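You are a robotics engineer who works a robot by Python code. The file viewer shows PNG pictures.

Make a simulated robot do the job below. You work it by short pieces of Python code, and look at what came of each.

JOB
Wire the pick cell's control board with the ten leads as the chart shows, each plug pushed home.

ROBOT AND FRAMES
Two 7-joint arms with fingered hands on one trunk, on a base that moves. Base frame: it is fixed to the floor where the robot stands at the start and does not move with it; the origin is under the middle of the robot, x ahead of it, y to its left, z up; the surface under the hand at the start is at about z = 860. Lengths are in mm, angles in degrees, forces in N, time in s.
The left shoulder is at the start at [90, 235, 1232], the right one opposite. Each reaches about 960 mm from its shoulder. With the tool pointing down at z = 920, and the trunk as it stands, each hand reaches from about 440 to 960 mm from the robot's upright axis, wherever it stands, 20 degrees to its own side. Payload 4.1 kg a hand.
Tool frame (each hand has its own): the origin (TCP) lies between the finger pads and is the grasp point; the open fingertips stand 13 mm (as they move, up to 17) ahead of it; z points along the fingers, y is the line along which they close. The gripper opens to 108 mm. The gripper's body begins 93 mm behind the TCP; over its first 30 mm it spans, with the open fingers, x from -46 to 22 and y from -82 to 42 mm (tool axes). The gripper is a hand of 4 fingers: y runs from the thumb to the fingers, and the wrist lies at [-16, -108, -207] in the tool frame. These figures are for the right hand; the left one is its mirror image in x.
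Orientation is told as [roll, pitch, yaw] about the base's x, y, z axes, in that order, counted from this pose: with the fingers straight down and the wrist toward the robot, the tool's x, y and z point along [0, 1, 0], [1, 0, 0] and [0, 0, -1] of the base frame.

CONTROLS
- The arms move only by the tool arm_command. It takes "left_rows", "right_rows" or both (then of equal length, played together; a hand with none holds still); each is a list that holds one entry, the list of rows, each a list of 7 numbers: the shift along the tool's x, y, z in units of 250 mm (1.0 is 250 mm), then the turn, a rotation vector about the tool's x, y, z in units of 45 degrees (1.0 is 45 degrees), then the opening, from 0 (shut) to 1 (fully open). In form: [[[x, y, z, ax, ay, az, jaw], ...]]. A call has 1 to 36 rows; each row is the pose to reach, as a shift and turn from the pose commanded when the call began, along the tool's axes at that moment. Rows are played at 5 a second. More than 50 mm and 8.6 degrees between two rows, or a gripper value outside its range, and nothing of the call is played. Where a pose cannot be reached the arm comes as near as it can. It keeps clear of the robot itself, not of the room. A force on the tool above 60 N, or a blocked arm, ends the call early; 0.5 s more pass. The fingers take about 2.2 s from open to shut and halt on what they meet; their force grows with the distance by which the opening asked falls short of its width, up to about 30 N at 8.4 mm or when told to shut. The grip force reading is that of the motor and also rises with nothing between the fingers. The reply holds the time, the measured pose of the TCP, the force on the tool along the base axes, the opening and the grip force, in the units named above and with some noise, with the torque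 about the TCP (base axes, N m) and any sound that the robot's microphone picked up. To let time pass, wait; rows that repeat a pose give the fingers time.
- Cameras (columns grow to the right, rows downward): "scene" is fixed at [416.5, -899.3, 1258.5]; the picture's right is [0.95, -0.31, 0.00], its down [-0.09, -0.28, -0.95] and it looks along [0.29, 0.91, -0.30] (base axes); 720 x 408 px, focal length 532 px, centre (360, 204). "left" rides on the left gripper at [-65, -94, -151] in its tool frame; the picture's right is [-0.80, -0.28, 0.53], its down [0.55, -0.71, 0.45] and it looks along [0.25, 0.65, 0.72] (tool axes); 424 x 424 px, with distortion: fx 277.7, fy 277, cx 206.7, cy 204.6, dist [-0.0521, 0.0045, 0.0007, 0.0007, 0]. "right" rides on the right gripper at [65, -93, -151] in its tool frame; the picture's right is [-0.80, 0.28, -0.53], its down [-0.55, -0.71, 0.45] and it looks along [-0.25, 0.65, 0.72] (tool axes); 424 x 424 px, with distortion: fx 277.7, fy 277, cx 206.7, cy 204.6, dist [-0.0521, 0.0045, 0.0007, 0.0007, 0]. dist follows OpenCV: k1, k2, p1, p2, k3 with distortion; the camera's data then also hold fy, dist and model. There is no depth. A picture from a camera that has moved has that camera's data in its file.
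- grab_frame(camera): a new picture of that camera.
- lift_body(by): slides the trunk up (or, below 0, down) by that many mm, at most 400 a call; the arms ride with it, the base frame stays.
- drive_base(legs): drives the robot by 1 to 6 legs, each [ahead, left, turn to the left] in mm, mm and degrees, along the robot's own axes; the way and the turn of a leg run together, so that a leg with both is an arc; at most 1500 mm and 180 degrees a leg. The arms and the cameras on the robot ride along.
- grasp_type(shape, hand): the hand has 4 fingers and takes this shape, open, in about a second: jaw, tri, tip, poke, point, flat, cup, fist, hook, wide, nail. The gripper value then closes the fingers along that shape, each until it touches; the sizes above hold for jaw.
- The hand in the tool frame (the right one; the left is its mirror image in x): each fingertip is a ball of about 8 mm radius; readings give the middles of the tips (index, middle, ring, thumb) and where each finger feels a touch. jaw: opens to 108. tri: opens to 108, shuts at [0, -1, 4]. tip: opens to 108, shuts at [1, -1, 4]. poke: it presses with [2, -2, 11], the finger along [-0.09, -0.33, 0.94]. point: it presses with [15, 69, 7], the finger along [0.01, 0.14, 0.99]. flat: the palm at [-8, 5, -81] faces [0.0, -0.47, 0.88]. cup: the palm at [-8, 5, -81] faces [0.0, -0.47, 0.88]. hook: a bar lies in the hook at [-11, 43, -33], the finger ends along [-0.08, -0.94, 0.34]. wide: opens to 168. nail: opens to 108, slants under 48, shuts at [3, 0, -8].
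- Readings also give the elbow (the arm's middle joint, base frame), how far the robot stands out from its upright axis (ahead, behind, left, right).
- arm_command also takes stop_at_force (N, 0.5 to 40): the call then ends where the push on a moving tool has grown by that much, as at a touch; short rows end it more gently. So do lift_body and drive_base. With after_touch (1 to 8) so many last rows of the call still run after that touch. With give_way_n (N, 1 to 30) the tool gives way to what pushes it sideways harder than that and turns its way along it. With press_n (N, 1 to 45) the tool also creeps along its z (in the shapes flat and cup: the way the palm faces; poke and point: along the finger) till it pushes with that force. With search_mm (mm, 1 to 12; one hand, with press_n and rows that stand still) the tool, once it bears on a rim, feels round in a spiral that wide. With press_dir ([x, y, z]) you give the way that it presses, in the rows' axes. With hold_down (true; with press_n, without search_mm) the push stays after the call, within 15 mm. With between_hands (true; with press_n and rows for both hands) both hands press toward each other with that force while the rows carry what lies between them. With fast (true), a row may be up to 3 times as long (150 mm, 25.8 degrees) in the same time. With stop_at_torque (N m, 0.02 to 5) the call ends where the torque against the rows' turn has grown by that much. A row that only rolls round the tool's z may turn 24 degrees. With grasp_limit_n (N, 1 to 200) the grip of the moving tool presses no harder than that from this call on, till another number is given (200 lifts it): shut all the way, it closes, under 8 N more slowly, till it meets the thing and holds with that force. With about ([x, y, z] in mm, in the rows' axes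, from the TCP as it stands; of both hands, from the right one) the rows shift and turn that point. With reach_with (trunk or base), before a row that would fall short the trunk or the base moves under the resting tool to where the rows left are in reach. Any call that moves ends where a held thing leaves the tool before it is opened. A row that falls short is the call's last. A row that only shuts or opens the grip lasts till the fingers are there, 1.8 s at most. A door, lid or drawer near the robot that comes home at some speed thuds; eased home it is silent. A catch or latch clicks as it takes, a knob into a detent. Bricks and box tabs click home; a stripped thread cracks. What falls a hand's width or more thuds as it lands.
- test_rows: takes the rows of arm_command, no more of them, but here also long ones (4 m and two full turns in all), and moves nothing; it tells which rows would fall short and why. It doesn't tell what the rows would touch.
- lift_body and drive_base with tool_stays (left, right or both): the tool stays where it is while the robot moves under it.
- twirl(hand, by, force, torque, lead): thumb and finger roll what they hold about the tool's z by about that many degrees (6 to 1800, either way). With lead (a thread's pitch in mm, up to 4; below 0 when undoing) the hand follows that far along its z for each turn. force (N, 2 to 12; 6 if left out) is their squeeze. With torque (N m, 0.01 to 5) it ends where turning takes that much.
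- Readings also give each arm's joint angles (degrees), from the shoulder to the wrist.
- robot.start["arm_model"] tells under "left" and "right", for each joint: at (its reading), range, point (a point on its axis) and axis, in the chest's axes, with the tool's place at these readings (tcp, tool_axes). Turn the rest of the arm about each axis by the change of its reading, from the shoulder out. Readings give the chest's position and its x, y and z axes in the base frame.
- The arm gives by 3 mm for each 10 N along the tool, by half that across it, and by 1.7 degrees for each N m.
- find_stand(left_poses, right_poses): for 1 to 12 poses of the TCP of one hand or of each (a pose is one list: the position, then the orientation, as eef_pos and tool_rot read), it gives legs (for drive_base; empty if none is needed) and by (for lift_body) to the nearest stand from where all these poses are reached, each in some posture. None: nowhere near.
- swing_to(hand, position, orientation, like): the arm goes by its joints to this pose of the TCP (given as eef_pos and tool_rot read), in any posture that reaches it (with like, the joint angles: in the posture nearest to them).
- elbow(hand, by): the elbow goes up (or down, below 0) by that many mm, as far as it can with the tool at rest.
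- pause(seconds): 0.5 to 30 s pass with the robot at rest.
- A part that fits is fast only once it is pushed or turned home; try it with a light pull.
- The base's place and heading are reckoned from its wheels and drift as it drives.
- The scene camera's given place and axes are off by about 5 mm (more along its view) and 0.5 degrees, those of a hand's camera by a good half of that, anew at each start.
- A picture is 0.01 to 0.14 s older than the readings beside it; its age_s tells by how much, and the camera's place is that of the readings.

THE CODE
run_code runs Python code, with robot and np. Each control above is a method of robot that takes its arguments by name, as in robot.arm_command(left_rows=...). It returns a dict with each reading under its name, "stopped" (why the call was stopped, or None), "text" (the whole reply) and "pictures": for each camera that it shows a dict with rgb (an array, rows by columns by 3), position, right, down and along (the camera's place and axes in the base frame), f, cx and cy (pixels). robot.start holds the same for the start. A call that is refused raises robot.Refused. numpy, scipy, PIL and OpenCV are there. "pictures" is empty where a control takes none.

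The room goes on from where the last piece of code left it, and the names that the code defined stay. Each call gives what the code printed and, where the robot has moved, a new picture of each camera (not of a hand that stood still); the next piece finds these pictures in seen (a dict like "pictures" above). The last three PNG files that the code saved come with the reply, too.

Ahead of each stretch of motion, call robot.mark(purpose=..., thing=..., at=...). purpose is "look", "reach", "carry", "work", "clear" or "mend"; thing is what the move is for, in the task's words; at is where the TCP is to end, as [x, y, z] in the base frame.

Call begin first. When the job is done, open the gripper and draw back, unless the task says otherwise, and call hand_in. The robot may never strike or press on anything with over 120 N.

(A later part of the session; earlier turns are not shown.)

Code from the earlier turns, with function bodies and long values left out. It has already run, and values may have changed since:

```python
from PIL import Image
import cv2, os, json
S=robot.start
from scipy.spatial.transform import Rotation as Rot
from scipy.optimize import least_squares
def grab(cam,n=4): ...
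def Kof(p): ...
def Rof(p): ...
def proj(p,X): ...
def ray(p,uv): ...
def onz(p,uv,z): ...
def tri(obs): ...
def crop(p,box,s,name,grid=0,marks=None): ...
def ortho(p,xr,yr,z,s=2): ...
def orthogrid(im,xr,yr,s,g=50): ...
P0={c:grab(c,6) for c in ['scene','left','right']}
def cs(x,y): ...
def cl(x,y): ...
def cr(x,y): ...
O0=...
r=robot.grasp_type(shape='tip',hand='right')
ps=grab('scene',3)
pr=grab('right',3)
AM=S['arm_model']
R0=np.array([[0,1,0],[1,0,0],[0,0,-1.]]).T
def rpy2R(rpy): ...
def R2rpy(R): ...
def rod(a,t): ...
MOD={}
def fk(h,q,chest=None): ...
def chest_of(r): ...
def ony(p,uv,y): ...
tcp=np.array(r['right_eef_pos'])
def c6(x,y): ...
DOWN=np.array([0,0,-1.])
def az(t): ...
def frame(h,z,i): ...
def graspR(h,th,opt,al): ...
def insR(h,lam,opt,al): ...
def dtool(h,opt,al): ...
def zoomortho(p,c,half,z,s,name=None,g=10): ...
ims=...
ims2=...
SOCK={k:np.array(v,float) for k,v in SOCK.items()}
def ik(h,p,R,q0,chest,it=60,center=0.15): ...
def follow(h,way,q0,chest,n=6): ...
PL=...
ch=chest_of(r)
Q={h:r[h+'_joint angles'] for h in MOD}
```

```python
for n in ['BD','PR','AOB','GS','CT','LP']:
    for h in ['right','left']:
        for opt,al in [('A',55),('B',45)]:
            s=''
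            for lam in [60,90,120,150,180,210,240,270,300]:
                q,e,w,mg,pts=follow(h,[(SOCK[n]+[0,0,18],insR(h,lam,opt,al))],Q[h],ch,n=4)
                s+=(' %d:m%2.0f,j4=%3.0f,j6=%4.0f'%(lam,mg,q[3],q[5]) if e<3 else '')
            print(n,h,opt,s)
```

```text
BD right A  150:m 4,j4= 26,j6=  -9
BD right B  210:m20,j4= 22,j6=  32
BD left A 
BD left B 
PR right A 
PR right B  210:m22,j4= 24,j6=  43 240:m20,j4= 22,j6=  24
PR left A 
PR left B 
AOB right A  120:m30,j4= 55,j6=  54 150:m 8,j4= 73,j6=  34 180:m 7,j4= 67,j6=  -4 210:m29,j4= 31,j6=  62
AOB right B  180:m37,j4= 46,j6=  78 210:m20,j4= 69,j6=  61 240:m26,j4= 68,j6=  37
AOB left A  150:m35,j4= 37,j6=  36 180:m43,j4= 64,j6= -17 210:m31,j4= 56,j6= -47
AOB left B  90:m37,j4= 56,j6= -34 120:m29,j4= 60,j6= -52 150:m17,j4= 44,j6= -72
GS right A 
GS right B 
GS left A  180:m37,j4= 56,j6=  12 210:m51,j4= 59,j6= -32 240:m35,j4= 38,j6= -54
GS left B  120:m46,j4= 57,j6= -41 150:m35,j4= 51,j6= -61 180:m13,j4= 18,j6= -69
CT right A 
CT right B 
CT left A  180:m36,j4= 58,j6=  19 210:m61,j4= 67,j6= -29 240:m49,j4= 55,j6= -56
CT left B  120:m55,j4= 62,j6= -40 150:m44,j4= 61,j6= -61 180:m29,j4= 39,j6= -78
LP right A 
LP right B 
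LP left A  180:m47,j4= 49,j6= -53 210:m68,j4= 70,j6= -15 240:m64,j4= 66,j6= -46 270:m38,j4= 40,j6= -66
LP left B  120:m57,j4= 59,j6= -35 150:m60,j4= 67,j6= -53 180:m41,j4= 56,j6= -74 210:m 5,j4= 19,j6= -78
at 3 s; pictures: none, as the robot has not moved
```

```python
SOCK['LP']=np.array([885.5,409.5,928]);SOCK['LF']=np.array([890,364,928.])
QG={'left':Q['left'],'right':[70,69,-47,133,66.7,-92.8,75.7]}
print(fk('right',QG['right'],ch)[0],R2rpy(fk('right',QG['right'],ch)[1]))
def rep(h,p,R,c):
    q,e,w,mg,pts=follow(h,[(p,R)],QG[h],c,n=4)
    return ('m%2.0f j4=%3.0f j6=%4.0f'%(mg,q[3],q[5]) if e<3 else '--').ljust(19)
for off in [(110,0,0),(110,0,80),(150,0,80)]:
    c=(ch[0]+off,ch[1]); print('STAND',off)
    for n,(cc,th) in PL.items():
        print(n.ljust(4),' | '.join(h[0]+opt+' '+rep(h,np.r_[cc,872.],graspR(h,th,opt,al),c) for h in ['right','left'] for opt,al in [('A',55),('B',45)]))
    for n in ['BD','PR','AOC','AOA','TS','GS','AT','CT','PA','LP']:
        print(n.ljust(4),' | '.join(h[0]+opt+' '+rep(h,SOCK[n]+[0,0,18],insR(h,187+(0 if opt=='A' else (15 if h=='right' else -15)),opt,al),c) for h in ['right','left'] for opt,al in [('A',55),('B',45)]))
```

```text
[ 581.3 -216.5 1152.8] [ 0.3  0.1 -0.1]
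STAND (110, 0, 0)
R1   rA --                  | rB --                  | lA m13 j4= 71 j6=-102  | lB m11 j4= 94 j6=-104 
Y1   rA --                  | rB --                  | lA m 9 j4=135 j6= -68  | lB m36 j4=108 j6= -72 
Y2   rA m29 j4=115 j6= -49  | rB --                  | lA m20 j4= 98 j6= -95  | lB m21 j4=117 j6= -94 
B1   rA m41 j4=102 j6= -60  | rB --                  | lA m 4 j4= 61 j6=-111  | lB m12 j4=111 j6=-103 
Y3   rA m29 j4=115 j6= -52  | rB m 9 j4= 71 j6=-100  | lA m28 j4= 89 j6= -87  | lB m14 j4= 84 j6=-101 
R2   rA m35 j4=102 j6= -80  | rB m17 j4= 90 j6= -98  | lA m38 j4=106 j6= -61  | lB m 8 j4= 62 j6=-107 
B2   rA m 6 j4= 63 j6=-109  | rB m16 j4=103 j6= -99  | lA m34 j4=110 j6= -50  | lB --                 
R3   rA m 6 j4=104 j6=-109  | rB m27 j4=117 j6= -14  | lA --                  | lB m37 j4= 92 j6= -50 
B3   rA --                  | rB m14 j4=130 j6= -75  | lA m 6 j4= 70 j6= -90  | lB m27 j4= 69 j6=  22 
Y4   rA --                  | rB --                  | lA --                  | lB --                 
BD   rA m37 j4= 65 j6=  27  | rB m43 j4= 75 j6= -72  | lA --                  | lB --                 
PR   rA m54 j4= 80 j6=  -2  | rB m32 j4= 70 j6= -83  | lA m46 j4= 71 j6= -28  | lB m11 j4= 27 j6= -84 
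AOC  rA m44 j4=100 j6=  -8  | rB m25 j4= 96 j6= -90  | lA m42 j4= 84 j6= -43  | lB m 5 j4= 42 j6= -99 
AOA  rA m43 j4=101 j6= -17  | rB m22 j4= 91 j6= -93  | lA m49 j4= 95 j6= -43  | lB m11 j4= 63 j6=-102 
TS   rA m58 j4= 78 j6= -11  | rB m23 j4= 61 j6= -85  | lA m58 j4= 83 j6= -27  | lB m21 j4= 55 j6= -92 
GS   rA m47 j4= 73 j6= -16  | rB m14 j4= 47 j6= -84  | lA m54 j4= 90 j6= -22  | lB m22 j4= 70 j6= -93 
AT   rA m47 j4= 97 j6= -28  | rB m17 j4= 77 j6= -97  | lA m38 j4=106 j6= -37  | lB m14 j4= 84 j6=-101 
CT   rA m35 j4= 62 j6= -17  | rB --                  | lA m51 j4= 93 j6= -15  | lB m23 j4= 81 j6= -92 
PA   rA m22 j4= 65 j6= -32  | rB --                  | lA m37 j4=107 j6=  -6  | lB m21 j4=109 j6= -94 
LP   rA --                  | rB --                  | lA m52 j4= 86 j6=  13  | lB m33 j4= 90 j6= -82 
STAND (110, 0, 80)
R1   rA --                  | rB --                  | lA m15 j4= 60 j6=-100  | lB m13 j4= 85 j6=-102 
Y1   rA --                  | rB --                  | lA m21 j4=123 j6= -59  | lB m48 j4= 88 j6=  50 
Y2   rA m38 j4=106 j6= -42  | rB --                  | lA m22 j4= 90 j6= -93  | lB m18 j4=108 j6= -97 
B1   rA m38 j4= 93 j6= -51  | rB --                  | lA m 5 j4= 47 j6=-110  | lB m 9 j4=100 j6=-106 
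Y3   rA m37 j4=107 j6= -48  | rB m11 j4= 61 j6=-101  | lA m29 j4= 81 j6= -86  | lB m12 j4= 75 j6=-103 
R2   rA m37 j4= 94 j6= -78  | rB m16 j4= 81 j6= -99  | lA m47 j4= 97 j6= -59  | lB m 6 j4= 51 j6=-109 
B2   rA m 7 j4= 50 j6=-108  | rB m14 j4= 94 j6=-101  | lA m43 j4=101 j6= -43  | lB --                 
R3   rA m19 j4= 95 j6= -96  | rB m39 j4=105 j6=  -8  | lA --                  | lB m33 j4= 81 j6= -43 
B3   rA --                  | rB m25 j4=119 j6= -69  | lA m 3 j4= 58 j6= -79  | lB m21 j4= 54 j6=  27 
Y4   rA --                  | rB --                  | lA --                  | lB --                 
BD   rA m44 j4= 53 j6=  30  | rB m43 j4= 66 j6= -62  | lA --                  | lB --                 
PR   rA m57 j4= 69 j6=   4  | rB m28 j4= 61 j6= -73  | lA m41 j4= 60 j6= -21  | lB --                 
AOC  rA m55 j4= 89 j6=  -2  | rB m34 j4= 87 j6= -78  | lA m38 j4= 73 j6= -36  | lB --                 
AOA  rA m54 j4= 90 j6= -11  | rB m26 j4= 82 j6= -82  | lA m49 j4= 85 j6= -36  | lB m10 j4= 53 j6= -93 
TS   rA m52 j4= 67 j6=  -4  | rB m20 j4= 51 j6= -75  | lA m53 j4= 73 j6= -20  | lB m18 j4= 44 j6= -83 
GS   rA m41 j4= 61 j6=  -8  | rB m11 j4= 34 j6= -74  | lA m64 j4= 80 j6= -16  | lB m26 j4= 62 j6= -84 
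AT   rA m54 j4= 87 j6= -21  | rB m16 j4= 69 j6= -87  | lA m48 j4= 96 j6= -30  | lB m19 j4= 76 j6= -91 
CT   rA m29 j4= 49 j6=  -9  | rB --                  | lA m61 j4= 83 j6=  -9  | lB m33 j4= 72 j6= -82 
PA   rA m17 j4= 52 j6= -24  | rB --                  | lA m47 j4= 97 j6=  -1  | lB m34 j4=100 j6= -81 
LP   rA --                  | rB --                  | lA m66 j4= 75 j6=  15  | lB m44 j4= 81 j6= -71 
STAND (150, 0, 80)
R1   rA --                  | rB --                  | lA m19 j4= 72 j6= -96  | lB m14 j4= 95 j6=-101 
Y1   rA --                  | rB --                  | lA m17 j4=127 j6= -58  | lB m50 j4= 94 j6=  47 
Y2   rA m33 j4=111 j6= -44  | rB --                  | lA m25 j4= 99 j6= -90  | lB m20 j4=115 j6= -95 
B1   rA m38 j4= 99 j6= -55  | rB --                  | lA m10 j4= 65 j6=-105  | lB m 8 j4=108 j6=-107 
Y3   rA m30 j4=114 j6= -45  | rB m 7 j4= 72 j6= -93  | lA m33 j4= 91 j6= -82  | lB m16 j4= 83 j6= -99 
R2   rA m41 j4=103 j6= -74  | rB m21 j4= 90 j6= -94  | lA m39 j4=105 j6= -55  | lB m13 j4= 63 j6=-101 
B2   rA m12 j4= 66 j6=-103  | rB m14 j4=101 j6=-101  | lA m37 j4=107 j6= -46  | lB --                 
R3   rA m18 j4=101 j6= -97  | rB m33 j4=111 j6= -11  | lA --                  | lB m34 j4= 88 j6= -49 
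B3   rA --                  | rB m21 j4=123 j6= -72  | lA m 3 j4= 63 j6= -84  | lB m24 j4= 66 j6=  17 
Y4   rA --                  | rB m 5 j4= 29 j6=-110  | lA --                  | lB --                 
BD   rA m50 j4= 68 j6=  22  | rB m44 j4= 77 j6= -67  | lA --                  | lB --                 
PR   rA m62 j4= 79 j6=  -3  | rB m28 j4= 71 j6= -78  | lA m44 j4= 71 j6= -28  | lB m 9 j4= 32 j6= -84 
AOC  rA m47 j4= 97 j6=  -6  | rB m34 j4= 94 j6= -81  | lA m40 j4= 81 j6= -42  | lB m 2 j4= 41 j6= -95 
AOA  rA m46 j4= 98 j6= -15  | rB m26 j4= 89 j6= -85  | lA m51 j4= 93 j6= -42  | lB m 9 j4= 62 j6= -97 
TS   rA m56 j4= 77 j6= -11  | rB m21 j4= 62 j6= -81  | lA m57 j4= 82 j6= -26  | lB m18 j4= 57 j6= -89 
GS   rA m45 j4= 72 j6= -16  | rB m12 j4= 48 j6= -82  | lA m55 j4= 89 j6= -20  | lB m25 j4= 71 j6= -88 
AT   rA m50 j4= 94 j6= -27  | rB m15 j4= 76 j6= -90  | lA m41 j4=103 j6= -35  | lB m18 j4= 83 j6= -93 
CT   rA m33 j4= 61 j6= -17  | rB --                  | lA m53 j4= 91 j6= -13  | lB m30 j4= 81 j6= -85 
PA   rA m19 j4= 62 j6= -32  | rB --                  | lA m42 j4=102 j6=  -2  | lB m32 j4=107 j6= -83 
LP   rA --                  | rB --                  | lA m61 j4= 83 j6=  12  | lB m40 j4= 90 j6= -75
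at 3 s; pictures: none, as the robot has not moved
```

```python
ST={}
def upd(r):
    global last
    last=r; ST.update({k:v for k,v in r.items() if k not in('pictures','text')}); return r
def pose(h): return np.array(ST[h+'_eef_pos'],float),rpy2R(ST[h+'_tool_rot'])
def brief(h):
    print('t',ST['t'],h,'pos',ST[h+'_eef_pos'],'rot',ST[h+'_tool_rot'],'F',ST[h+'_ft_force'],'T',ST[h+'_torque'],'open',ST[h+'_opening'],'grip',ST[h+'_finger_force'],'q',ST[h+'_joint angles'],'tips',ST[h+'_fingertips'][0],ST[h+'_fingertips'][3],'stopped',ST['stopped'])
    known=('t:','left_','right_','trunk','robot x','stands','chest')
    for l in last['text'].split('\n'):
        if l.strip() and (not l.startswith(known) or 'touch' in l): print('   >>',l)
robot.mark(purpose='reach',thing='blue lead at the right (stand closer to the board)',at=[738,-276,1181])
r=upd(robot.drive_base(legs=[[125,0,0]])); print(r['text'])
r=upd(robot.lift_body(by=50)); print(r['text'])
```

```text
t: 5.8
left_eef_pos: [712.9, 217.7, 1152.1]
left_tool_rot: [-0.1, 0.2, 0.1]
left_ft_force: [-0.1, -0.8, -0.1]
left_torque: [0.0, 0.0, 0.01]
left_opening: 107.6
left_finger_force: 0.0
left_shape: jaw
left_fingertips: [[-9.6, 60.8, 4.1], [9.7, 60.6, 4.0], [28.2, 61.8, 0.0], [6.9, -60.6, 2.3]]
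left_joint angles: [70.1, 69.3, -47.0, 133.3, 66.8, -92.8, 75.6]
left_elbow: [461.2, 527.9, 1249.4]
right_eef_pos: [741.2, -275.1, 1129.1]
right_tool_rot: [0.0, 0.3, 0.2]
right_ft_force: [0.4, -0.4, 0.7]
right_torque: [-0.01, 0.02, 0.01]
right_opening: 99.9
right_finger_force: 0.0
right_shape: tip
right_fingertips: [[0.8, 61.8, 4.0], [-10.1, -4.7, -51.1], [-27.2, -8.0, -59.3], [-7.2, -60.9, 2.3]]
right_joint angles: [60.3, 69.0, -30.0, 106.5, -112.8, 89.8, -137.2]
right_elbow: [445.2, -544.3, 1220.6]
trunk travel left (down, up): [-725.0, 215.0]
robot x, y, heading: [124.3, 2.1, 0.3]
stands out: [685.0, 289.0, 602.0, 626.0]
chest position: [133.2, -0.8, 1217.7]
chest axes: [[1.0, 0.002, -0.0053], [-0.002, 1.0, 0.0002], [0.0053, -0.0002, 1.0]]
t: 7.2
left_eef_pos: [710.5, 217.8, 1201.6]
left_tool_rot: [-0.1, 0.1, 0.1]
left_ft_force: [-0.4, 0.4, 0.3]
left_torque: [0.02, -0.01, -0.01]
left_opening: 107.6
left_finger_force: 0.0
left_shape: jaw
left_fingertips: [[-9.6, 60.8, 4.1], [9.7, 60.6, 4.0], [28.2, 61.8, 0.0], [6.9, -60.6, 2.3]]
left_joint angles: [70.3, 69.4, -47.2, 133.4, 66.8, -92.8, 75.7]
left_elbow: [463.3, 530.2, 1302.9]
right_eef_pos: [739.9, -275.4, 1179.8]
right_tool_rot: [0.0, 0.2, 0.2]
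right_ft_force: [0.1, 1.3, 0.1]
right_torque: [0.01, -0.03, 0.04]
right_opening: 99.9
right_finger_force: 0.1
right_shape: tip
right_fingertips: [[0.8, 61.8, 4.0], [-10.1, -4.7, -51.1], [-27.2, -8.0, -59.3], [-7.2, -60.9, 2.3]]
right_joint angles: [60.4, 69.1, -30.1, 106.6, -112.8, 89.8, -137.0]
right_elbow: [447.5, -541.8, 1266.5]
trunk travel left (down, up): [-775.0, 165.0]
robot x, y, heading: [124.1, 2.0, 0.3]
stands out: [684.0, 289.0, 602.0, 626.0]
chest position: [131.8, -0.6, 1266.4]
chest axes: [[1.0, 0.002, -0.0041], [-0.002, 1.0, 0.0002], [0.0041, -0.0002, 1.0]]
at 7 s; pictures: scene, right, left
```

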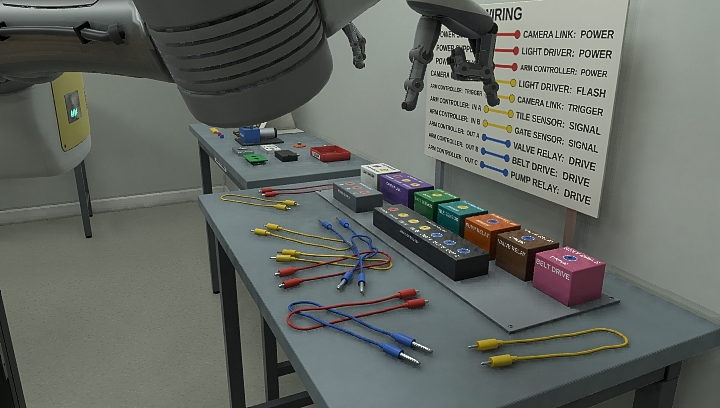

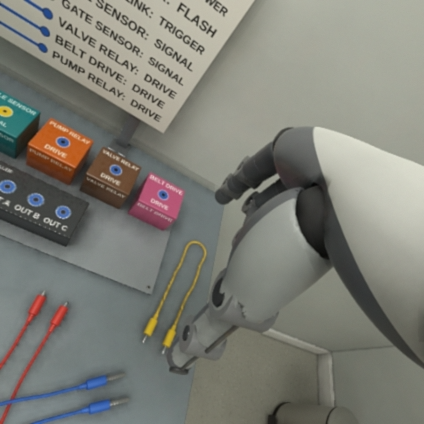

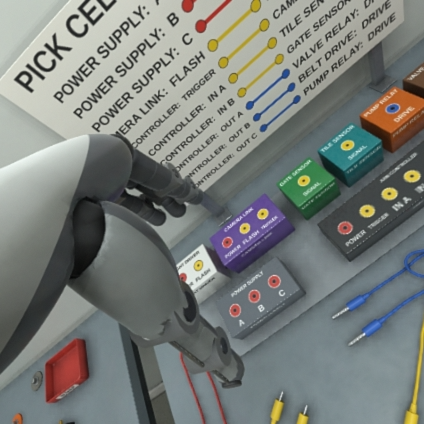

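```python
from scipy import ndimage as ndi
CAL={c:np.zeros(6) for c in ['scene','left','right']}
def cal(p,c,v=None):
    v=CAL[c] if v is None else v
    q=dict(p); U,_,Vt=np.linalg.svd(Rof(p)); R=U@Vt
    q['position']=p['position']+R.T@v[3:]; R2=Rot.from_rotvec(np.radians(v[:3])).as_matrix()@R
    q['right'],q['down'],q['along']=R2; q['raw']=p; q['cam']=c; return q
def fproj(p,X):
    Xc=(np.atleast_2d(X)-p['position'])@Rof(p).T; K,d=Kof(p)
    x=Xc[...,0]/Xc[...,2]; y=Xc[...,1]/Xc[...,2]; r2=x*x+y*y; k=1+d[0]*r2+d[1]*r2*r2
    return np.stack([K[0,0]*(x*k+2*d[2]*x*y+d[3]*(r2+2*x*x))+K[0,2],K[1,1]*(y*k+d[2]*(r2+2*y*y)+2*d[3]*x*y)+K[1,2]],-1)
RR=np.arange(0.5,13.6,1.0); TT=np.arange(0,360,12.)
RING=np.stack([np.outer(RR,np.cos(np.radians(TT))),np.outer(RR,np.sin(np.radians(TT)))],-1)
def sockdet(p,X,rng=7):
    img=p['rgb'].astype(np.float32); H,W=img.shape[:2]
    if (X-p['position'])@p['along']<50: return None
    b=fproj(p,X+np.array([[12,0,0],[-12,0,0],[0,12,0],[0,-12,0]]))
    if b.min()<1 or b[:,0].max()>W-2 or b[:,1].max()>H-2: return None
    def sc(cs):
        P=np.zeros((len(cs),)+RING.shape[:2]+(3,)); P[...,:2]=cs[:,None,None,:]+RING; P[...,2]=X[2]
        uv=fproj(p,P.reshape(-1,3)).astype(np.float32).reshape(len(cs),-1,2)
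        I=cv2.remap(img,uv[...,0],uv[...,1],cv2.INTER_CUBIC).reshape(len(cs),len(RR),len(TT),3)
        w=(RR+2)/np.sum(RR+2)
        vin=(I.var(2).sum(-1)*w).sum(1); m=(I.mean(2)*w[:,None]).sum(1); vb=(((I.mean(2)-m[:,None])**2).sum(-1)*w).sum(1)
        return vin/(vin+vb)
    c=X[:2].copy()
    for R_,st in [(rng,1.0),(1,0.25),(0.25,0.05)]:
        g=np.arange(-R_,R_+1e-6,st); cs=c+np.stack(np.meshgrid(g,g),-1).reshape(-1,2); s=sc(cs); c=cs[s.argmin()]
    Y=np.r_[c,X[2]]; return fproj(p,Y)[0],s.min(),Y
VIEWS=[]  # dict(cam,p,stand,obs)
STAND=1; DRIFT={0:np.zeros(3),1:np.zeros(3)}
def s2w(X,st,D=None):
    d=(DRIFT if D is None else D)[st]; X=np.array(X,float); c=np.array([850,0,0.])
    return (X-c)@rod(np.array([0,0,1.]),np.radians(d[2])).T+c+[d[0],d[1],0]
def addview(p,c,st=None,skip=(),thr=0.2,rng=7,verbose=True,keep=True):
    st=STAND if st is None else st
    q=cal(p,c); obs={}; out=[]
    for k,X in SOCK.items():
        if k in skip: continue
        Xs=X if c=='scene' else s2w(X,st)
        d=sockdet(q,Xs,rng)
        if d is not None and d[1]<thr: obs[k]=d[0]; out.append('%s(%.1f,%.1f|%.2f)'%(k,*(d[2]-Xs)[:2],d[1]))
    if verbose: print(c,' '.join(out))
    if keep and obs: VIEWS.append(dict(cam=c,p=p,stand=st,obs=obs))
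    return obs
P1={c:grab(c,4) for c in ['left','right']}
SOCK['LP']=np.array([883,405,928.]);SOCK['LF']=np.array([888,362,928.])
addview(P0['scene'],'scene',thr=0.45,rng=12)
for c in ['left','right']:
    addview(P0[c],c,0,rng=9,thr=.3); addview(P1[c],c,1,rng=9,thr=.3)
crop(P1['left'],(150,180,330,350),7,'a.png',grid=10,marks=list(VIEWS[2]['obs'].values()));
```

```text
scene PA(5.5,7.4|0.17) PB(5.5,7.9|0.20) AP(3.0,3.2|0.26) AT(2.8,2.7|0.19) AIA(3.1,1.9|0.14) AIB(3.1,1.8|0.17) AOA(2.5,0.9|0.36) AOB(2.2,0.3|0.30) AOC(2.0,-0.3|0.37) LP(6.9,8.7|0.12) LF(6.8,8.4|0.43) CP(4.6,5.0|0.42) CF(4.6,5.8|0.29) CT(3.9,5.1|0.27) GS(3.8,3.0|0.33) TS(2.9,0.6|0.21) PR(2.0,0.0|0.18) VR(1.0,-1.3|0.39) BD(0.0,-2.1|0.21)
left PA(-4.3,-0.4|0.04) PB(-3.9,-0.2|0.05) PC(-3.6,-0.2|0.04) AP(-2.9,0.6|0.03) AT(-2.6,0.5|0.02) AIA(-1.6,-0.1|0.01) AIB(-1.2,-0.2|0.02) AOA(-0.9,-0.5|0.04) AOB(-0.6,-0.9|0.05) AOC(-0.1,-0.9|0.17) CF(-3.8,-0.2|0.03) CT(-3.4,0.0|0.04) GS(-1.8,-0.1|0.03) TS(-0.9,-0.6|0.03) PR(0.1,-1.2|0.04) VR(0.9,-2.2|0.07)
left PA(-4.6,0.1|0.03) PB(-4.5,0.4|0.03) PC(-4.5,0.5|0.04) AP(-3.9,1.3|0.03) AT(-3.7,1.2|0.01) AIA(-2.8,0.6|0.02) AIB(-2.5,0.5|0.02) LF(-4.1,0.6|0.02) CP(-4.7,0.3|0.06) CF(-4.5,0.3|0.02) CT(-4.4,0.4|0.02) GS(-3.1,0.5|0.01) TS(-2.5,0.0|0.01) PR(-1.9,-0.5|0.02)
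right AIA(-2.5,0.3|0.02) AIB(-2.2,0.6|0.02) AOA(-2.0,1.0|0.03) AOB(-2.0,1.5|0.04) AOC(-1.7,1.8|0.03) TS(-4.3,-0.1|0.03) PR(-3.8,1.2|0.03) VR(-3.2,1.9|0.05) BD(-2.9,3.3|0.04)
right AOB(1.6,3.6|0.03) AOC(1.9,3.6|0.04) PR(0.5,4.0|0.02) VR(1.3,4.1|0.02) BD(2.0,4.7|0.01)
at 12 s; pictures: a.png
```

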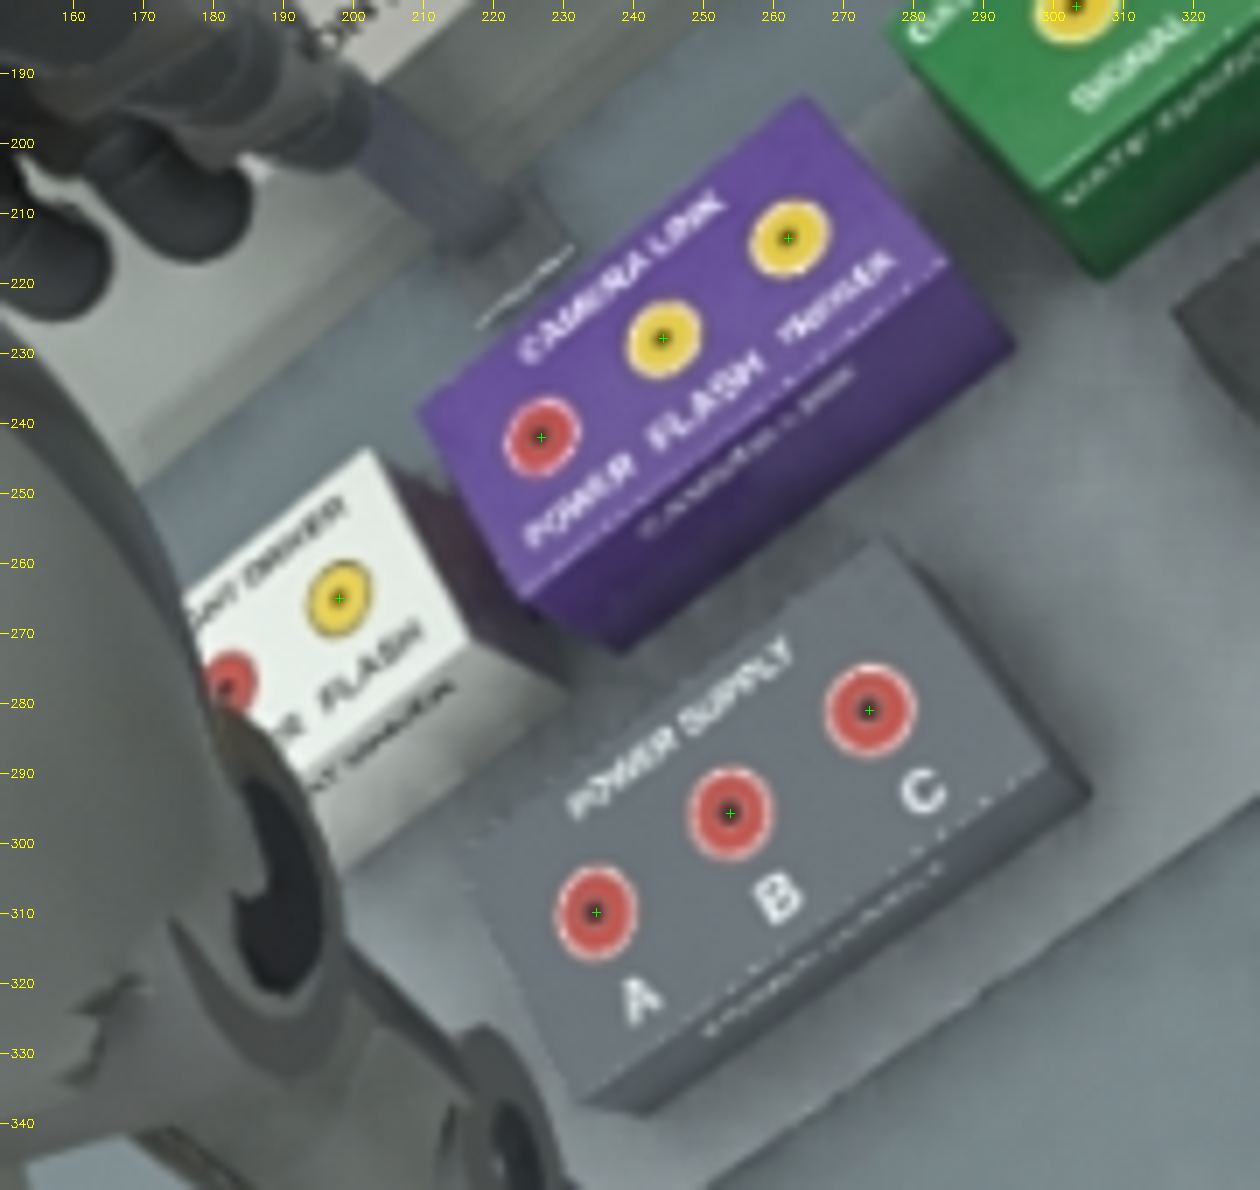

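```python
NAMES=list(SOCK); FRONT=NAMES[:10]
GROUP={'PA':(0,0),'PB':(0,1),'PC':(0,2),'AP':(1,0),'AT':(1,1),'AIA':(1,2),'AIB':(1,3),'AOA':(1,4),'AOB':(1,5),'AOC':(1,6),'LP':(2,0),'LF':(2,1),'CP':(3,0),'CF':(3,1),'CT':(3,2),'GS':(4,0),'TS':(5,0),'PR':(6,0),'VR':(7,0),'BD':(8,0)}
def board(b):
    th,xf,xb,zf,zb,sp=b[:6]; n=az(th); t=az(th+90); out={}
    for k,(g,i) in GROUP.items():
        f=k in FRONT; out[k]=n*(xf if f else xb)+t*(b[6+g]-sp*i)+[0,0,zf if f else zb]
    return out
n_,t_=az(7.4),az(97.4)
BP=np.array([7.4,SOCK['AT']@n_,SOCK['TS']@n_,908,928,42]+[SOCK[k]@t_ for k in ['PA','AP','LP','CP','GS','TS','PR','VR','BD']])
EXTRA=[]  # (cam, p, tool point in world, uv, sigma)
def bundle(verbose=True):
    global BP
    sts=[s for s in DRIFT if s!=1]; cams=['scene','left','right']; nb=len(BP)
    hv=[v for v in VIEWS if v['cam']!='scene']
    x0=np.r_[BP,np.concatenate([CAL[c] for c in cams]),np.concatenate([DRIFT[s] for s in sts]),np.concatenate([v.get('dv',np.zeros(6)) for v in hv])]
    o=nb+18+3*len(sts)
    def un(x):
        return x[:nb],{c:x[nb+6*i:nb+6*i+6] for i,c in enumerate(cams)},{**{s:x[nb+18+3*i:nb+21+3*i] for i,s in enumerate(sts)},1:np.zeros(3)}
    def res(x,det=False):
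        b,C,D=un(x); So=board(b); out=[]; j=0; dd=[]
        for v in VIEWS:
            ks=list(v['obs']); X=np.array([So[k] for k in ks]); uv=np.array([v['obs'][k] for k in ks])
            if v['cam']=='scene': e=(fproj(cal(v['p'],'scene',C['scene']),X)-uv); out.append(e.ravel()/0.25)
            else:
                dv=x[o+6*j:o+6*j+6]; j+=1
                e=fproj(cal(v['p'],v['cam'],C[v['cam']]+dv),s2w(X,v['stand'],D))-uv; out.append(e.ravel()/0.2); out.append(dv/np.array([.07]*3+[.4]*3))
            dd.append(np.sqrt((e**2).mean()))
        for c,p,X,uv,sg in EXTRA: out.append((fproj(cal(p,c,C[c]),X)[0]-uv)/sg)
        out.append(C['scene']/np.array([.5]*3+[6,6,10])); out+= [C[c]/np.array([.35]*3+[3]*3) for c in ['left','right']]
        out+=[D[s]/np.array([6,6,.6]) for s in sts]
        return dd if det else np.concatenate(out)
    s=least_squares(res,x0,loss='soft_l1',f_scale=2.,x_scale='jac',max_nfev=25)
    b,C,D=un(s.x); BP=b.copy(); CAL.update({c:C[c].copy() for c in C}); DRIFT.update({k:np.array(v) for k,v in D.items()}); SOCK.update(board(b))
    for j,v in enumerate(hv): v['dv']=s.x[o+6*j:o+6*j+6].copy()
    if verbose:
        sd=np.sqrt(np.diag(np.linalg.pinv(s.jac.T@s.jac)))
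        with np.printoptions(precision=2):
            print('board',b[:6],'sd',sd[:6]); 
            for i,c in enumerate(cams): print(c,CAL[c],'sd',sd[nb+6*i:nb+6*i+6])
            print('drift',DRIFT,'rms',np.array(res(s.x,True))); print('dv max',[float(np.abs(v['dv'][3:]).max().round(1)) for v in hv])
bundle()
for k in SOCK: print(k,SOCK[k],end='; ')
def slerp(Ra,Rb,t): return Rot.from_rotvec(Rot.from_matrix(Rb@Ra.T).as_rotvec()*t).as_matrix()@Ra
def ang(Ra,Rb): return np.degrees(Rot.from_matrix(Rb@Ra.T).magnitude())
def jw(w): return float(np.clip(w/108.,0,1))
JAW={'left':1.0,'right':1.0}
def plan(h,wps,v=36,w=7,n=None,start=None,sm=0.06):
    # wps: list of (pos,R,jaw or None); smooth, eased samples
    p0,Ra=pose(h) if start is None else start[:2]; K=[(p0,Ra,JAW[h] if start is None else start[2])]
    for p,R,j in wps: K.append((K[-1][0] if p is None else np.array(p,float),K[-1][1] if R is None else R,K[-1][2] if j is None else j))
    c=np.array([max(np.linalg.norm(b[0]-a[0])/v,ang(a[1],b[1])/w,abs(b[2]-a[2])/0.09,1e-3) for a,b in zip(K,K[1:])]); cum=np.r_[0,np.cumsum(c)]
    M=200; ss=np.linspace(0,cum[-1],M); Pp=[];Qq=[];Jj=[]
    for s in ss:
        i=min(np.searchsorted(cum,s,side='right')-1,len(c)-1); t=(s-cum[i])/c[i]
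        Pp.append(K[i][0]+(K[i+1][0]-K[i][0])*t); q=Rot.from_matrix(slerp(K[i][1],K[i+1][1],t)).as_quat()
        if Qq and q@Qq[-1]<0: q=-q
        Qq.append(q); Jj.append(K[i][2]+(K[i+1][2]-K[i][2])*t)
    A=np.c_[Pp,Qq]; sg=min(sm*M,0.9*M/cum[-1]) if len(wps)>1 else 0
    if sg>0.5:
        pad=int(4*sg)+1; E=np.vstack([2*A[0]-A[pad:0:-1],A,2*A[-1]-A[-2:-pad-2:-1]]); A=ndi.gaussian_filter1d(E,sg,axis=0)[pad:-pad]
    N=n or max(2,int(np.ceil(cum[-1]))+2)
    k=np.arange(N)+0.5; sp=np.minimum(1,np.minimum(k,N-k)/2.0); u=np.cumsum(sp)/sp.sum()*(M-1)
    out=[]
    for x in u:
        a=np.array([np.interp(x,np.arange(M),A[:,i]) for i in range(7)]); out.append((a[:3],Rot.from_quat(a[3:]).as_matrix(),float(np.interp(x,np.arange(M),Jj))))
    return out
def torows(h,pl,base=None):
    p0,Ra=pose(h) if base is None else base
    return [[float(x) for x in np.r_[Ra.T@(p-p0)/250,Rot.from_matrix(Ra.T@R).as_rotvec()/np.radians(45),np.clip(j,0,1)]] for p,R,j in pl]
def test(h,wps,**k):
    pl=plan(h,wps,**k); rows=torows(h,pl); n=len(rows)
    if n>36: rows=[rows[int(round(i))] for i in np.linspace(0,n-1,36)]
    t=robot.test_rows(**{h+'_rows':[rows]}); print(n,'rows:',t['text'][:600]); return pl
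def go(h,wps,v=36,w=7,n=None,hold=0,sm=0.06,quiet=False,**kw):
    pl=plan(h,wps,v=v,w=w,n=n,sm=sm); pl=pl+[pl[-1]]*hold
    while pl:
        part,pl=pl[:36],pl[36:]
        r=upd(robot.arm_command(**{h+'_rows':[torows(h,part)]},**kw)); JAW[h]=part[-1][2]
        if r['stopped']: break
    if not quiet:
        brief(h); p,R=pose(h); print('   err',p-part[-1][0],'ang %.1f'%ang(R,part[-1][1]))
    return r
```

```text
board [  7.63 821.69 927.43 905.69 926.43  42.3 ] sd [0.21 3.04 3.47 4.06 4.17 0.31]
scene [ 0.19  0.28  0.47  1.7  -0.78 -3.39] sd [0.14 0.2  0.24 3.79 3.59 6.98]
left [ 0.05  0.14 -0.03 -0.71 -0.28  3.45] sd [0.21 0.18 0.16 2.7  2.41 2.55]
right [-0.07 -0.18 -0.1   0.62  1.78 -2.8 ] sd [0.24 0.21 0.18 2.42 2.44 2.42]
drift {0: array([ 0.25, -1.21,  0.  ]), 1: array([0., 0., 0.])} rms [0.06 0.04 0.03 0.04 0.06]
dv max [0.1, 0.1, 0.2, 0.2]
PA [784.2 334.6 905.7]; PB [789.8 292.6 905.7]; PC [795.4 250.7 905.7]; AP [814.4 108.9 905.7]; AT [820.1  67.  905.7]; AIA [825.7  25.1 905.7]; AIB [831.3 -16.9 905.7]; AOA [836.9 -58.8 905.7]; AOB [ 842.5 -100.7  905.7]; AOC [ 848.1 -142.6  905.7]; LP [881.1 407.5 926.4]; LF [886.7 365.6 926.4]; CP [896.4 293.7 926.4]; CF [902.  251.8 926.4]; CT [907.6 209.8 926.4]; GS [920.  117.  926.4]; TS [932.8  22.1 926.4]; PR [945.4 -72.7 926.4]; VR [ 958.2 -167.5  926.4]; BD [ 970.9 -262.2  926.4];
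at 12 s; pictures: none, as the robot has not moved
```

```python
def tri_pl(pairs):
    X,e=tri(pairs); return X,np.round(np.array(e).ravel(),1)
sc0=cal(P0['scene'],'scene'); r0=cal(P0['right'],'right')
def c8(x,y): return (245+x/8-.5,205+y/8-.5)
# body front-face centres of B3: scene px vs right px (from ortho picks)
for uvs,Xo in [(c8(1348,1103),(678,-328.5,867)),(c8(1250,1190),(652.3,-348.3,867))]:
    print(tri_pl([(sc0,uvs),(r0,proj(P0['right'],Xo)[0])]))
ZT=859.
th=-57; Rg=graspR('right',th,'B',45); c=np.array([669,-317,ZT+130])
print(R2rpy(Rg))
ch=chest_of(ST)
q,e,w_,mg,pts=follow('right',[(c,Rg)],QG['right'],ch); print(q,e,mg,pts[3])
q2,e,w_,mg,pts=follow('right',[(c-[0,0,120],Rg)],q,ch); print(q2,e,mg,pts[3])
q3,e,w_,mg,pts=follow('right',[(SOCK['BD']+[0,0,80],insR('right',210,'B',45))],q2,ch,n=12); print(q3,e,w_,mg,pts[3])
pl=test('right',[(c,Rg,0.3),(c-[0,0,120],Rg,0.3)])
q0=np.array(ST['right_joint angles'])
for t in np.linspace(0,1,9): print(fk('right',q0+(q-q0)*t,ch)[0])
```

```text
(array([ 676.3, -330.1,  868. ]), array([ 0.2, -0.1, -0.1,  0.2]))
(array([ 650.5, -349.8,  868.4]), array([ 0.1, -0. , -0. ,  0. ]))
[-45.  -0.  33.]
[ 40.3  72.1 -73.  139.    0.2 -81.5  41.2] 5.339172845894841e-13 4.978888895890066 [ 377.6 -573.5 1186.2]
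[ 19.4  58.1 -61.9 123.5 -14.7 -72.5  33.6] 8.007267064732369e-13 20.48187129353218 [ 321.5 -542.6 1063.5]
[ 39.4  12.7  -9.   79.9 -10.7 -68.6  94.5] 3.480319034190105e-13 6.495798381943639e-13 35.6800229210932 [ 477.3 -285.2  998.4]
14 rows: right hand would fall short: row 11, 12, 13, 14 (row 11: joint 5 at its end (1 is at the shoulder); short by 9.0 mm and 0.0 degrees; another posture of the arm reaches the last pose; with reach_with the robot looks for a place from which the rows are in reach)
right fingertips at the last pose, as now bent (base frame): [[720.0, -285.0, 868.0], [649.0, -295.0, 914.0], [649.0, -302.0, 931.0], [620.0, -355.0, 874.0]]
[ 735.8 -275.3 1182.4]
[ 704.6 -161.4 1175.4]
[ 664.9  -78.8 1209.7]
[ 652.   -45.4 1263.9]
[ 679.2  -60.8 1298. ]
[ 727.1 -111.3 1278.9]
[ 757.9 -179.2 1201.7]
[ 740.7 -250.3 1092. ]
[ 669. -317.  989.]
at 14 s; pictures: scene
```

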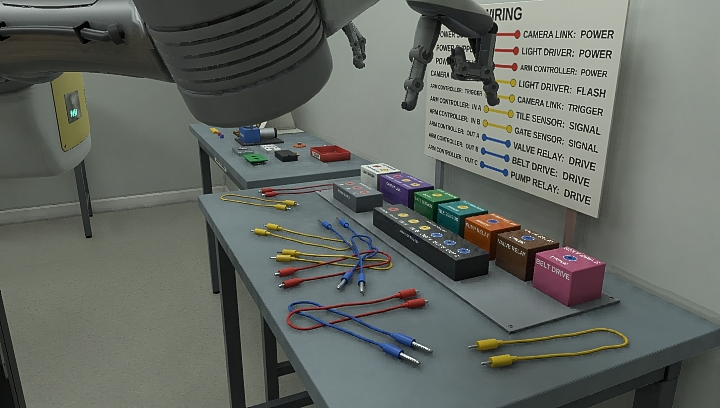

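```python
c=np.array([668,-318,ZT+100])
q,e,er,pts=ik('right',c,Rg,[45,65,-80,130,0,-75,45],ch,center=0.0); print(q,e,er,pts[3])
robot.mark(purpose='reach',thing='blue lead, first plug',at=list(c))
try:
    r=upd(robot.swing_to(hand='right',position=[float(x) for x in c],orientation=[float(x) for x in R2rpy(Rg)],like=[float(x) for x in q])); brief('right'); print(ST['right_elbow'])
except robot.Refused as e: print('REFUSED',e)
```

```text
[ 42.2  71.7 -80.3 136.   -4.1 -79.2  46. ] 3.2155493553843715e-13 1.139512805296395e-13 [ 382.9 -571.1 1187.1]
t 18.8 right pos [669.3, -319.3, 958.8] rot [-44.9, -0.1, 33.2] F [-0.2, 0.5, 0.5] T [0.05, -0.02, -0.01] open 99.9 grip 0.0 q [39.4, 71.4, -77.1, 136.2, -4.5, -79.1, 44.1] tips [0.0, 60.8, 2.7] [-7.2, -60.9, 2.3] stopped None
[376.1, -573.9, 1180.1]
at 19 s; pictures: scene, right
```

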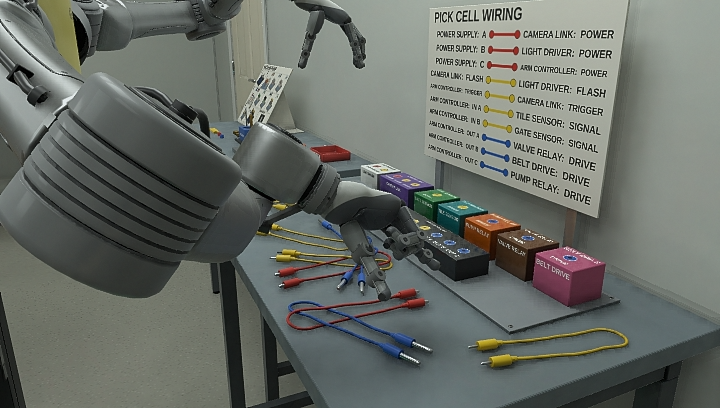

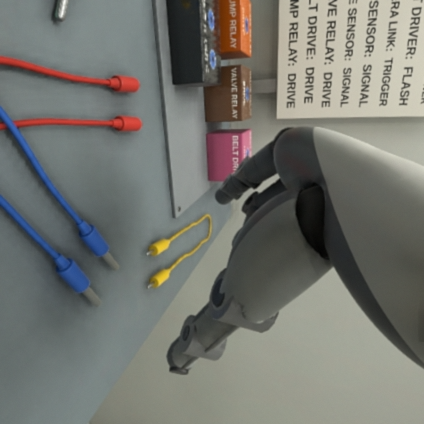

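```python
PIN={'b':(2.9,30.),'y':(1.75,14.),'r':(2.6,9.5)}; RB,LB=6.0,26.0
def chroma(rgb,col):
    I=rgb.astype(float); R,G,B=I[...,0],I[...,1],I[...,2]
    if col=='b': c=(B-(R+G)/2)/(B+(R+G)/2+10); lo,hi=0.07,0.33
    elif col=='r': c=(R-(G+B)/2)/(R+(G+B)/2+10); lo,hi=0.02,0.40
    else: c=(np.minimum(R,G)-B)/(np.minimum(R,G)+B+10); lo,hi=0.06,0.42
    return np.clip((c-lo)/(hi-lo),0,1)
CA=np.linspace(0,2*np.pi,24,endpoint=False); ND=np.stack([np.cos(np.linspace(0,2*np.pi,36,endpoint=False)),np.sin(np.linspace(0,2*np.pi,36,endpoint=False))],1)
def cylpts(F,d,s0,s1,r0,r1):
    a=np.cross(d,[0.3,0.5,0.81]); a/=np.linalg.norm(a); b=np.cross(d,a); ring=np.outer(np.cos(CA),a)+np.outer(np.sin(CA),b)
    return np.vstack([F+d*s0+ring*r0,F+d*s1+ring*r1])
def sdf(p,pts,px):
    uv=fproj(p,pts); ax=uv[24:].mean(0)-uv[:24].mean(0); t=np.arctan2(ax[1],ax[0]); N=ND@np.array([[np.cos(t),np.sin(t)],[-np.sin(t),np.cos(t)]])
    return (px@N.T-(uv@N.T).max(0)).max(1)
def sil(p,F,d,px,rb=RB,lb=LB,bl=0.55):
    s=np.minimum(sdf(p,cylpts(F,d,0,-lb,rb,rb),px),sdf(p,cylpts(F,d,-lb,-lb-10,rb-2.6,rb-2.8),px))
    s=np.minimum(s,sdf(p,cylpts(F,d,-lb-9,-lb-20,rb-4,rb-4),px))
    return 1/(1+np.exp(np.clip(s/bl,-30,30)))
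def dvec(th,el): return az(th)*np.cos(np.radians(el))+np.array([0,0,np.sin(np.radians(el))])
def roi(p,F,d,m=4.5):
    pts=cylpts(F,d,m,-LB-9,RB+m,RB+m-1); uv=fproj(p,pts); H,W=p['rgb'].shape[:2]
    x0,y0=np.maximum(uv.min(0).astype(int),0); x1,y1=np.minimum(uv.max(0).astype(int)+2,[W,H])
    g=np.stack(np.meshgrid(np.arange(x0,x1),np.arange(y0,y1)),-1).reshape(-1,2)
    if len(g)==0: return g
    g=g[sdf(p,pts,g.astype(float))<0]
    if 'mask' in p: g=g[~p['mask'][g[:,1],g[:,0]]]
    return g
def fitplug(ps,col,F,th,el=0,zs=0.5,es=2.,zc=None,its=3,verbose=True):
    x=np.r_[F,th,el,[0.]*len(ps)]; maps=[chroma(p['rgb'],col) for p in ps]; zc=ZT+RB if zc is None else zc
    for it in range(its):
        G=[roi(p,x[:3],dvec(x[3],x[4]),m=(6 if it==0 else 3.5)) for p in ps]
        def res(x):
            d=dvec(x[3],x[4]); o=[]
            for i,(p,m,g) in enumerate(zip(ps,maps,G)):
                if len(g): o.append((sil(p,x[:3],d,g.astype(float),RB+x[5+i],LB+1.5*x[5+i]*0,bl=(1.2 if it==0 else .55))-m[g[:,1],g[:,0]])/0.35)
            return np.r_[np.concatenate(o),((x[:3]-13*d)[2]-zc)/zs,(x[4]-el)/es,x[5:]/0.3]
        s=least_squares(res,x,loss='soft_l1',diff_step=None,x_scale=[1,1,1,2,2]+[.3]*len(ps),max_nfev=30); x=s.x
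    if verbose: print('plug F',x[:3],'th %.1f el %.1f'%(x[3],x[4]),'dr',x[5:],'rms %.2f'%(np.sqrt((s.fun**2).mean())*.35))
    return x[:3],x[3],x[4]
def overlay(p,plugs,half=45,s=6,extra=None,ctr=None):
    F,d,col=plugs[0]; c=fproj(p,F-10*d if ctr is None else ctr)[0]; H,W=p['rgb'].shape[:2]
    x0=int(np.clip(c[0]-half,0,W-2*half)); y0=int(np.clip(c[1]-half,0,H-2*half))
    im=np.array(Image.fromarray(p['rgb'][y0:y0+2*half,x0:x0+2*half]).resize((2*half*s,2*half*s),Image.BICUBIC))
    T=lambda uv:((uv-[x0,y0]+0.5)*s*16).astype(np.int32)
    for F,d,col in plugs:
        rp,lp=PIN[col]
        for pts in [cylpts(F,d,0,-LB,RB,RB),cylpts(F,d,-LB,-LB-10,3.4,3.2),cylpts(F,d,0,lp,rp,rp)]:
            cv2.polylines(im,[cv2.convexHull(T(fproj(p,pts)))],True,(0,255,0),1,cv2.LINE_AA,4)
    if extra is not None:
        for X in extra: cv2.drawMarker(im,tuple(int(a) for a in T(fproj(p,X))[0]//16),(255,0,255),cv2.MARKER_CROSS,11,1)
    cv2.putText(im,'%d,%d x%d'%(x0,y0,s),(3,14),0,0.45,(255,255,255),1)
    return im
def show(ims,name='a.png'):
    h=max(i.shape[0] for i in ims); Image.fromarray(np.hstack([np.pad(i,((0,h-i.shape[0]),(0,4),(0,0))) for i in ims])).save(name)
pr=grab('right',3); ps=grab('scene',3)
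addview(pr,'right',thr=0.35,rng=12)
R_,S_=cal(pr,'right'),cal(ps,'scene')
for views in [[R_,S_],[R_,S_,cal(P1['right'],'right')],[S_,cal(P1['right'],'right')]]:
    F1,t1,e1=fitplug(views,'b',[676.3,-330,867],-57,zs=10,es=10)
    F2,t2,e2=fitplug(views,'b',[650.5,-350,867],-59,zs=10,es=10)
pl2=[(F1,dvec(t1,e1),'b'),(F2,dvec(t2,e2),'b')]
show([overlay(R_,pl2,60,6),overlay(S_,pl2,40,9)])
```

```text
right AOB(2.9,1.7|0.24) AOC(3.0,0.9|0.23) PR(1.6,1.3|0.30)
plug F [ 676.1 -328.2  865.7] th -55.9 el -0.5 dr [0.2 0.2] rms 0.11
plug F [ 650.8 -347.4  866.1] th -59.6 el 1.2 dr [0.2 0.3] rms 0.11
plug F [ 677.  -328.4  865. ] th -56.3 el 0.4 dr [0.3 0.2 0.2] rms 0.12
plug F [ 651.7 -347.7  865.2] th -59.9 el 2.0 dr [0.3 0.3 0.3] rms 0.14
plug F [ 677.  -327.1  864.7] th -55.6 el -0.2 dr [0.2 0.3] rms 0.14
plug F [ 652.  -346.4  865. ] th -59.5 el 1.6 dr [0.4 0.4] rms 0.15
at 23 s; pictures: a.png
```

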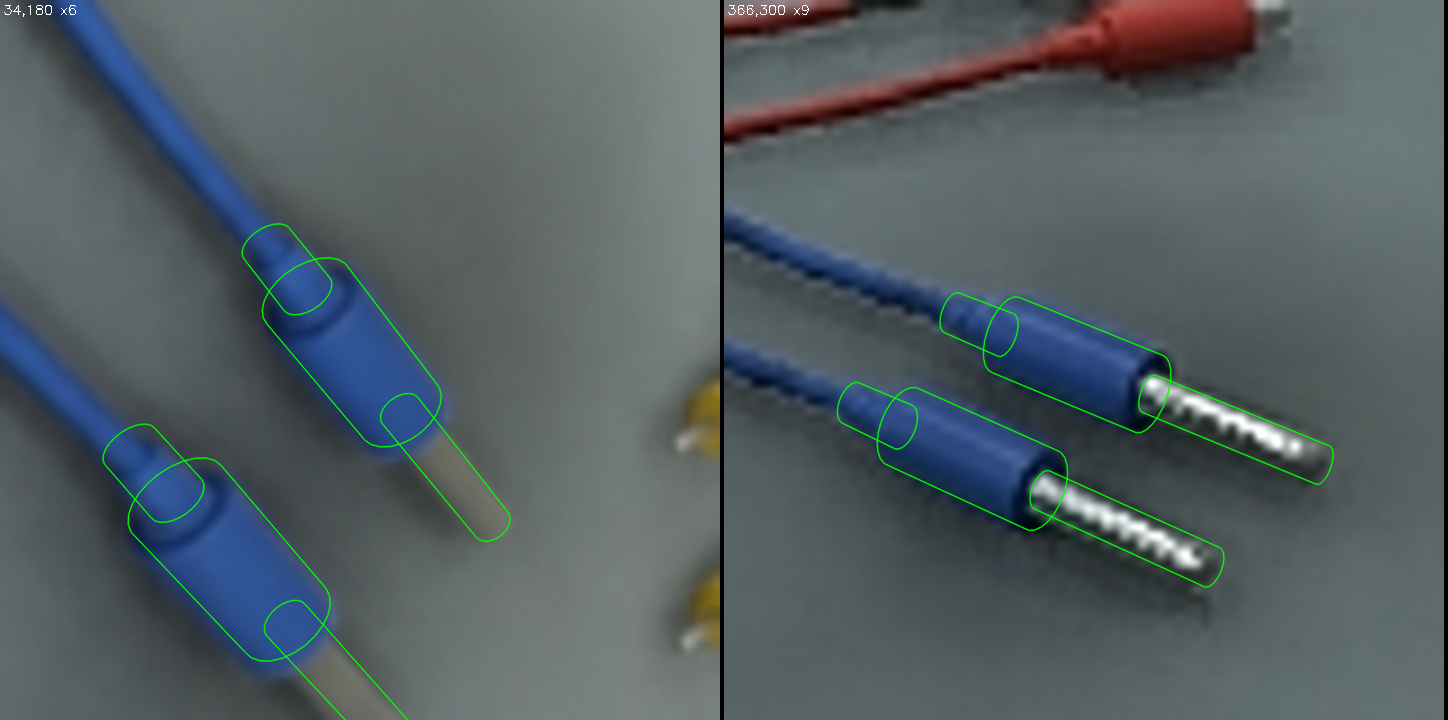

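```python
bundle()
R_,S_=cal(pr,'right'),cal(ps,'scene')
F1,t1,e1=fitplug([R_,S_],'b',F1,t1,zs=10,es=10); F2,t2,e2=fitplug([R_,S_],'b',F2,t2,zs=10,es=10)
PC={'right':np.array([1.,-0.5,3.5]),'left':np.array([-1.,-0.5,3.5])}
GS_=15.5
def tcp_for(h,R,X): return np.array(X,float)-R@PC[h]
Rg=graspR('right',t1,'B',45); G=F1-GS_*az(t1); G[2]=ZT+8.5
print(G,tcp_for('right',Rg,G))
robot.mark(purpose='reach',thing='blue lead, first plug',at=list(tcp_for('right',Rg,G)))
r=go('right',[(tcp_for('right',Rg,G)+[0,0,24],Rg,jw(22))],n=10,hold=1)
pr=grab('right',2); ps=grab('scene',2); R_,S_=cal(pr,'right'),cal(ps,'scene')
def tips(h):
    p,R=pose(h); T=np.array(ST[h+'_fingertips']); return p+T[[0,3]]@R.T
print(tips('right'),ST['right_elbow'])
pl2=[(F1,dvec(t1,e1),'b'),(F2,dvec(t2,e2),'b')]
show([overlay(R_,pl2,75,5,extra=tips('right')),overlay(S_,pl2,42,9,extra=tips('right'))])
```

```text
board [  7.65 820.73 926.42 906.33 926.7   42.23] sd [0.19 2.46 2.64 2.08 2.12 0.19]
scene [ 0.27  0.32  0.33  1.82 -2.93 -2.79] sd [0.12 0.19 0.19 3.44 2.7  3.58]
left [ 0.13  0.08 -0.04 -0.7  -0.71  3.3 ] sd [0.19 0.16 0.15 2.67 1.98 2.45]
right [ 0.05 -0.21 -0.09 -0.15  1.   -3.35] sd [0.2  0.15 0.15 1.61 1.86 2.32]
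drift {0: array([ 0.21, -1.21, -0.01]), 1: array([0., 0., 0.])} rms [0.06 0.04 0.04 0.04 0.05 0.13]
dv max [0.1, 0.2, 0.2, 0.2, 0.0]
plug F [ 674.2 -327.1  866.5] th -55.0 el -2.0 dr [0.2 0.1] rms 0.10
plug F [ 649.  -346.   866.9] th -58.9 el -0.1 dr [0.2 0.2] rms 0.11
[ 665.3 -314.4  867.5] [ 664.7 -312.6  870.7]
t 26.6 right pos [663.8, -310.9, 895.7] rot [-44.8, 0.1, 34.8] F [0.5, 0.0, -1.2] T [-0.01, -0.01, -0.01] open 22.5 grip 0.1 q [34.7, 66.8, -80.2, 129.0, -12.6, -74.9, 46.3] tips [-0.1, 17.8, 3.8] [-1.1, -19.2, 2.7] stopped None
   >> right joints allow a turn about the tool's z of: [160.0, -270.0]
   err [-0.9  1.7  1. ] ang 0.3
[[ 680.  -303.   893. ]
 [ 649.6 -324.1  894.6]] [368.6, -561.0, 1140.8]
at 27 s; pictures: scene, right, a.png
```

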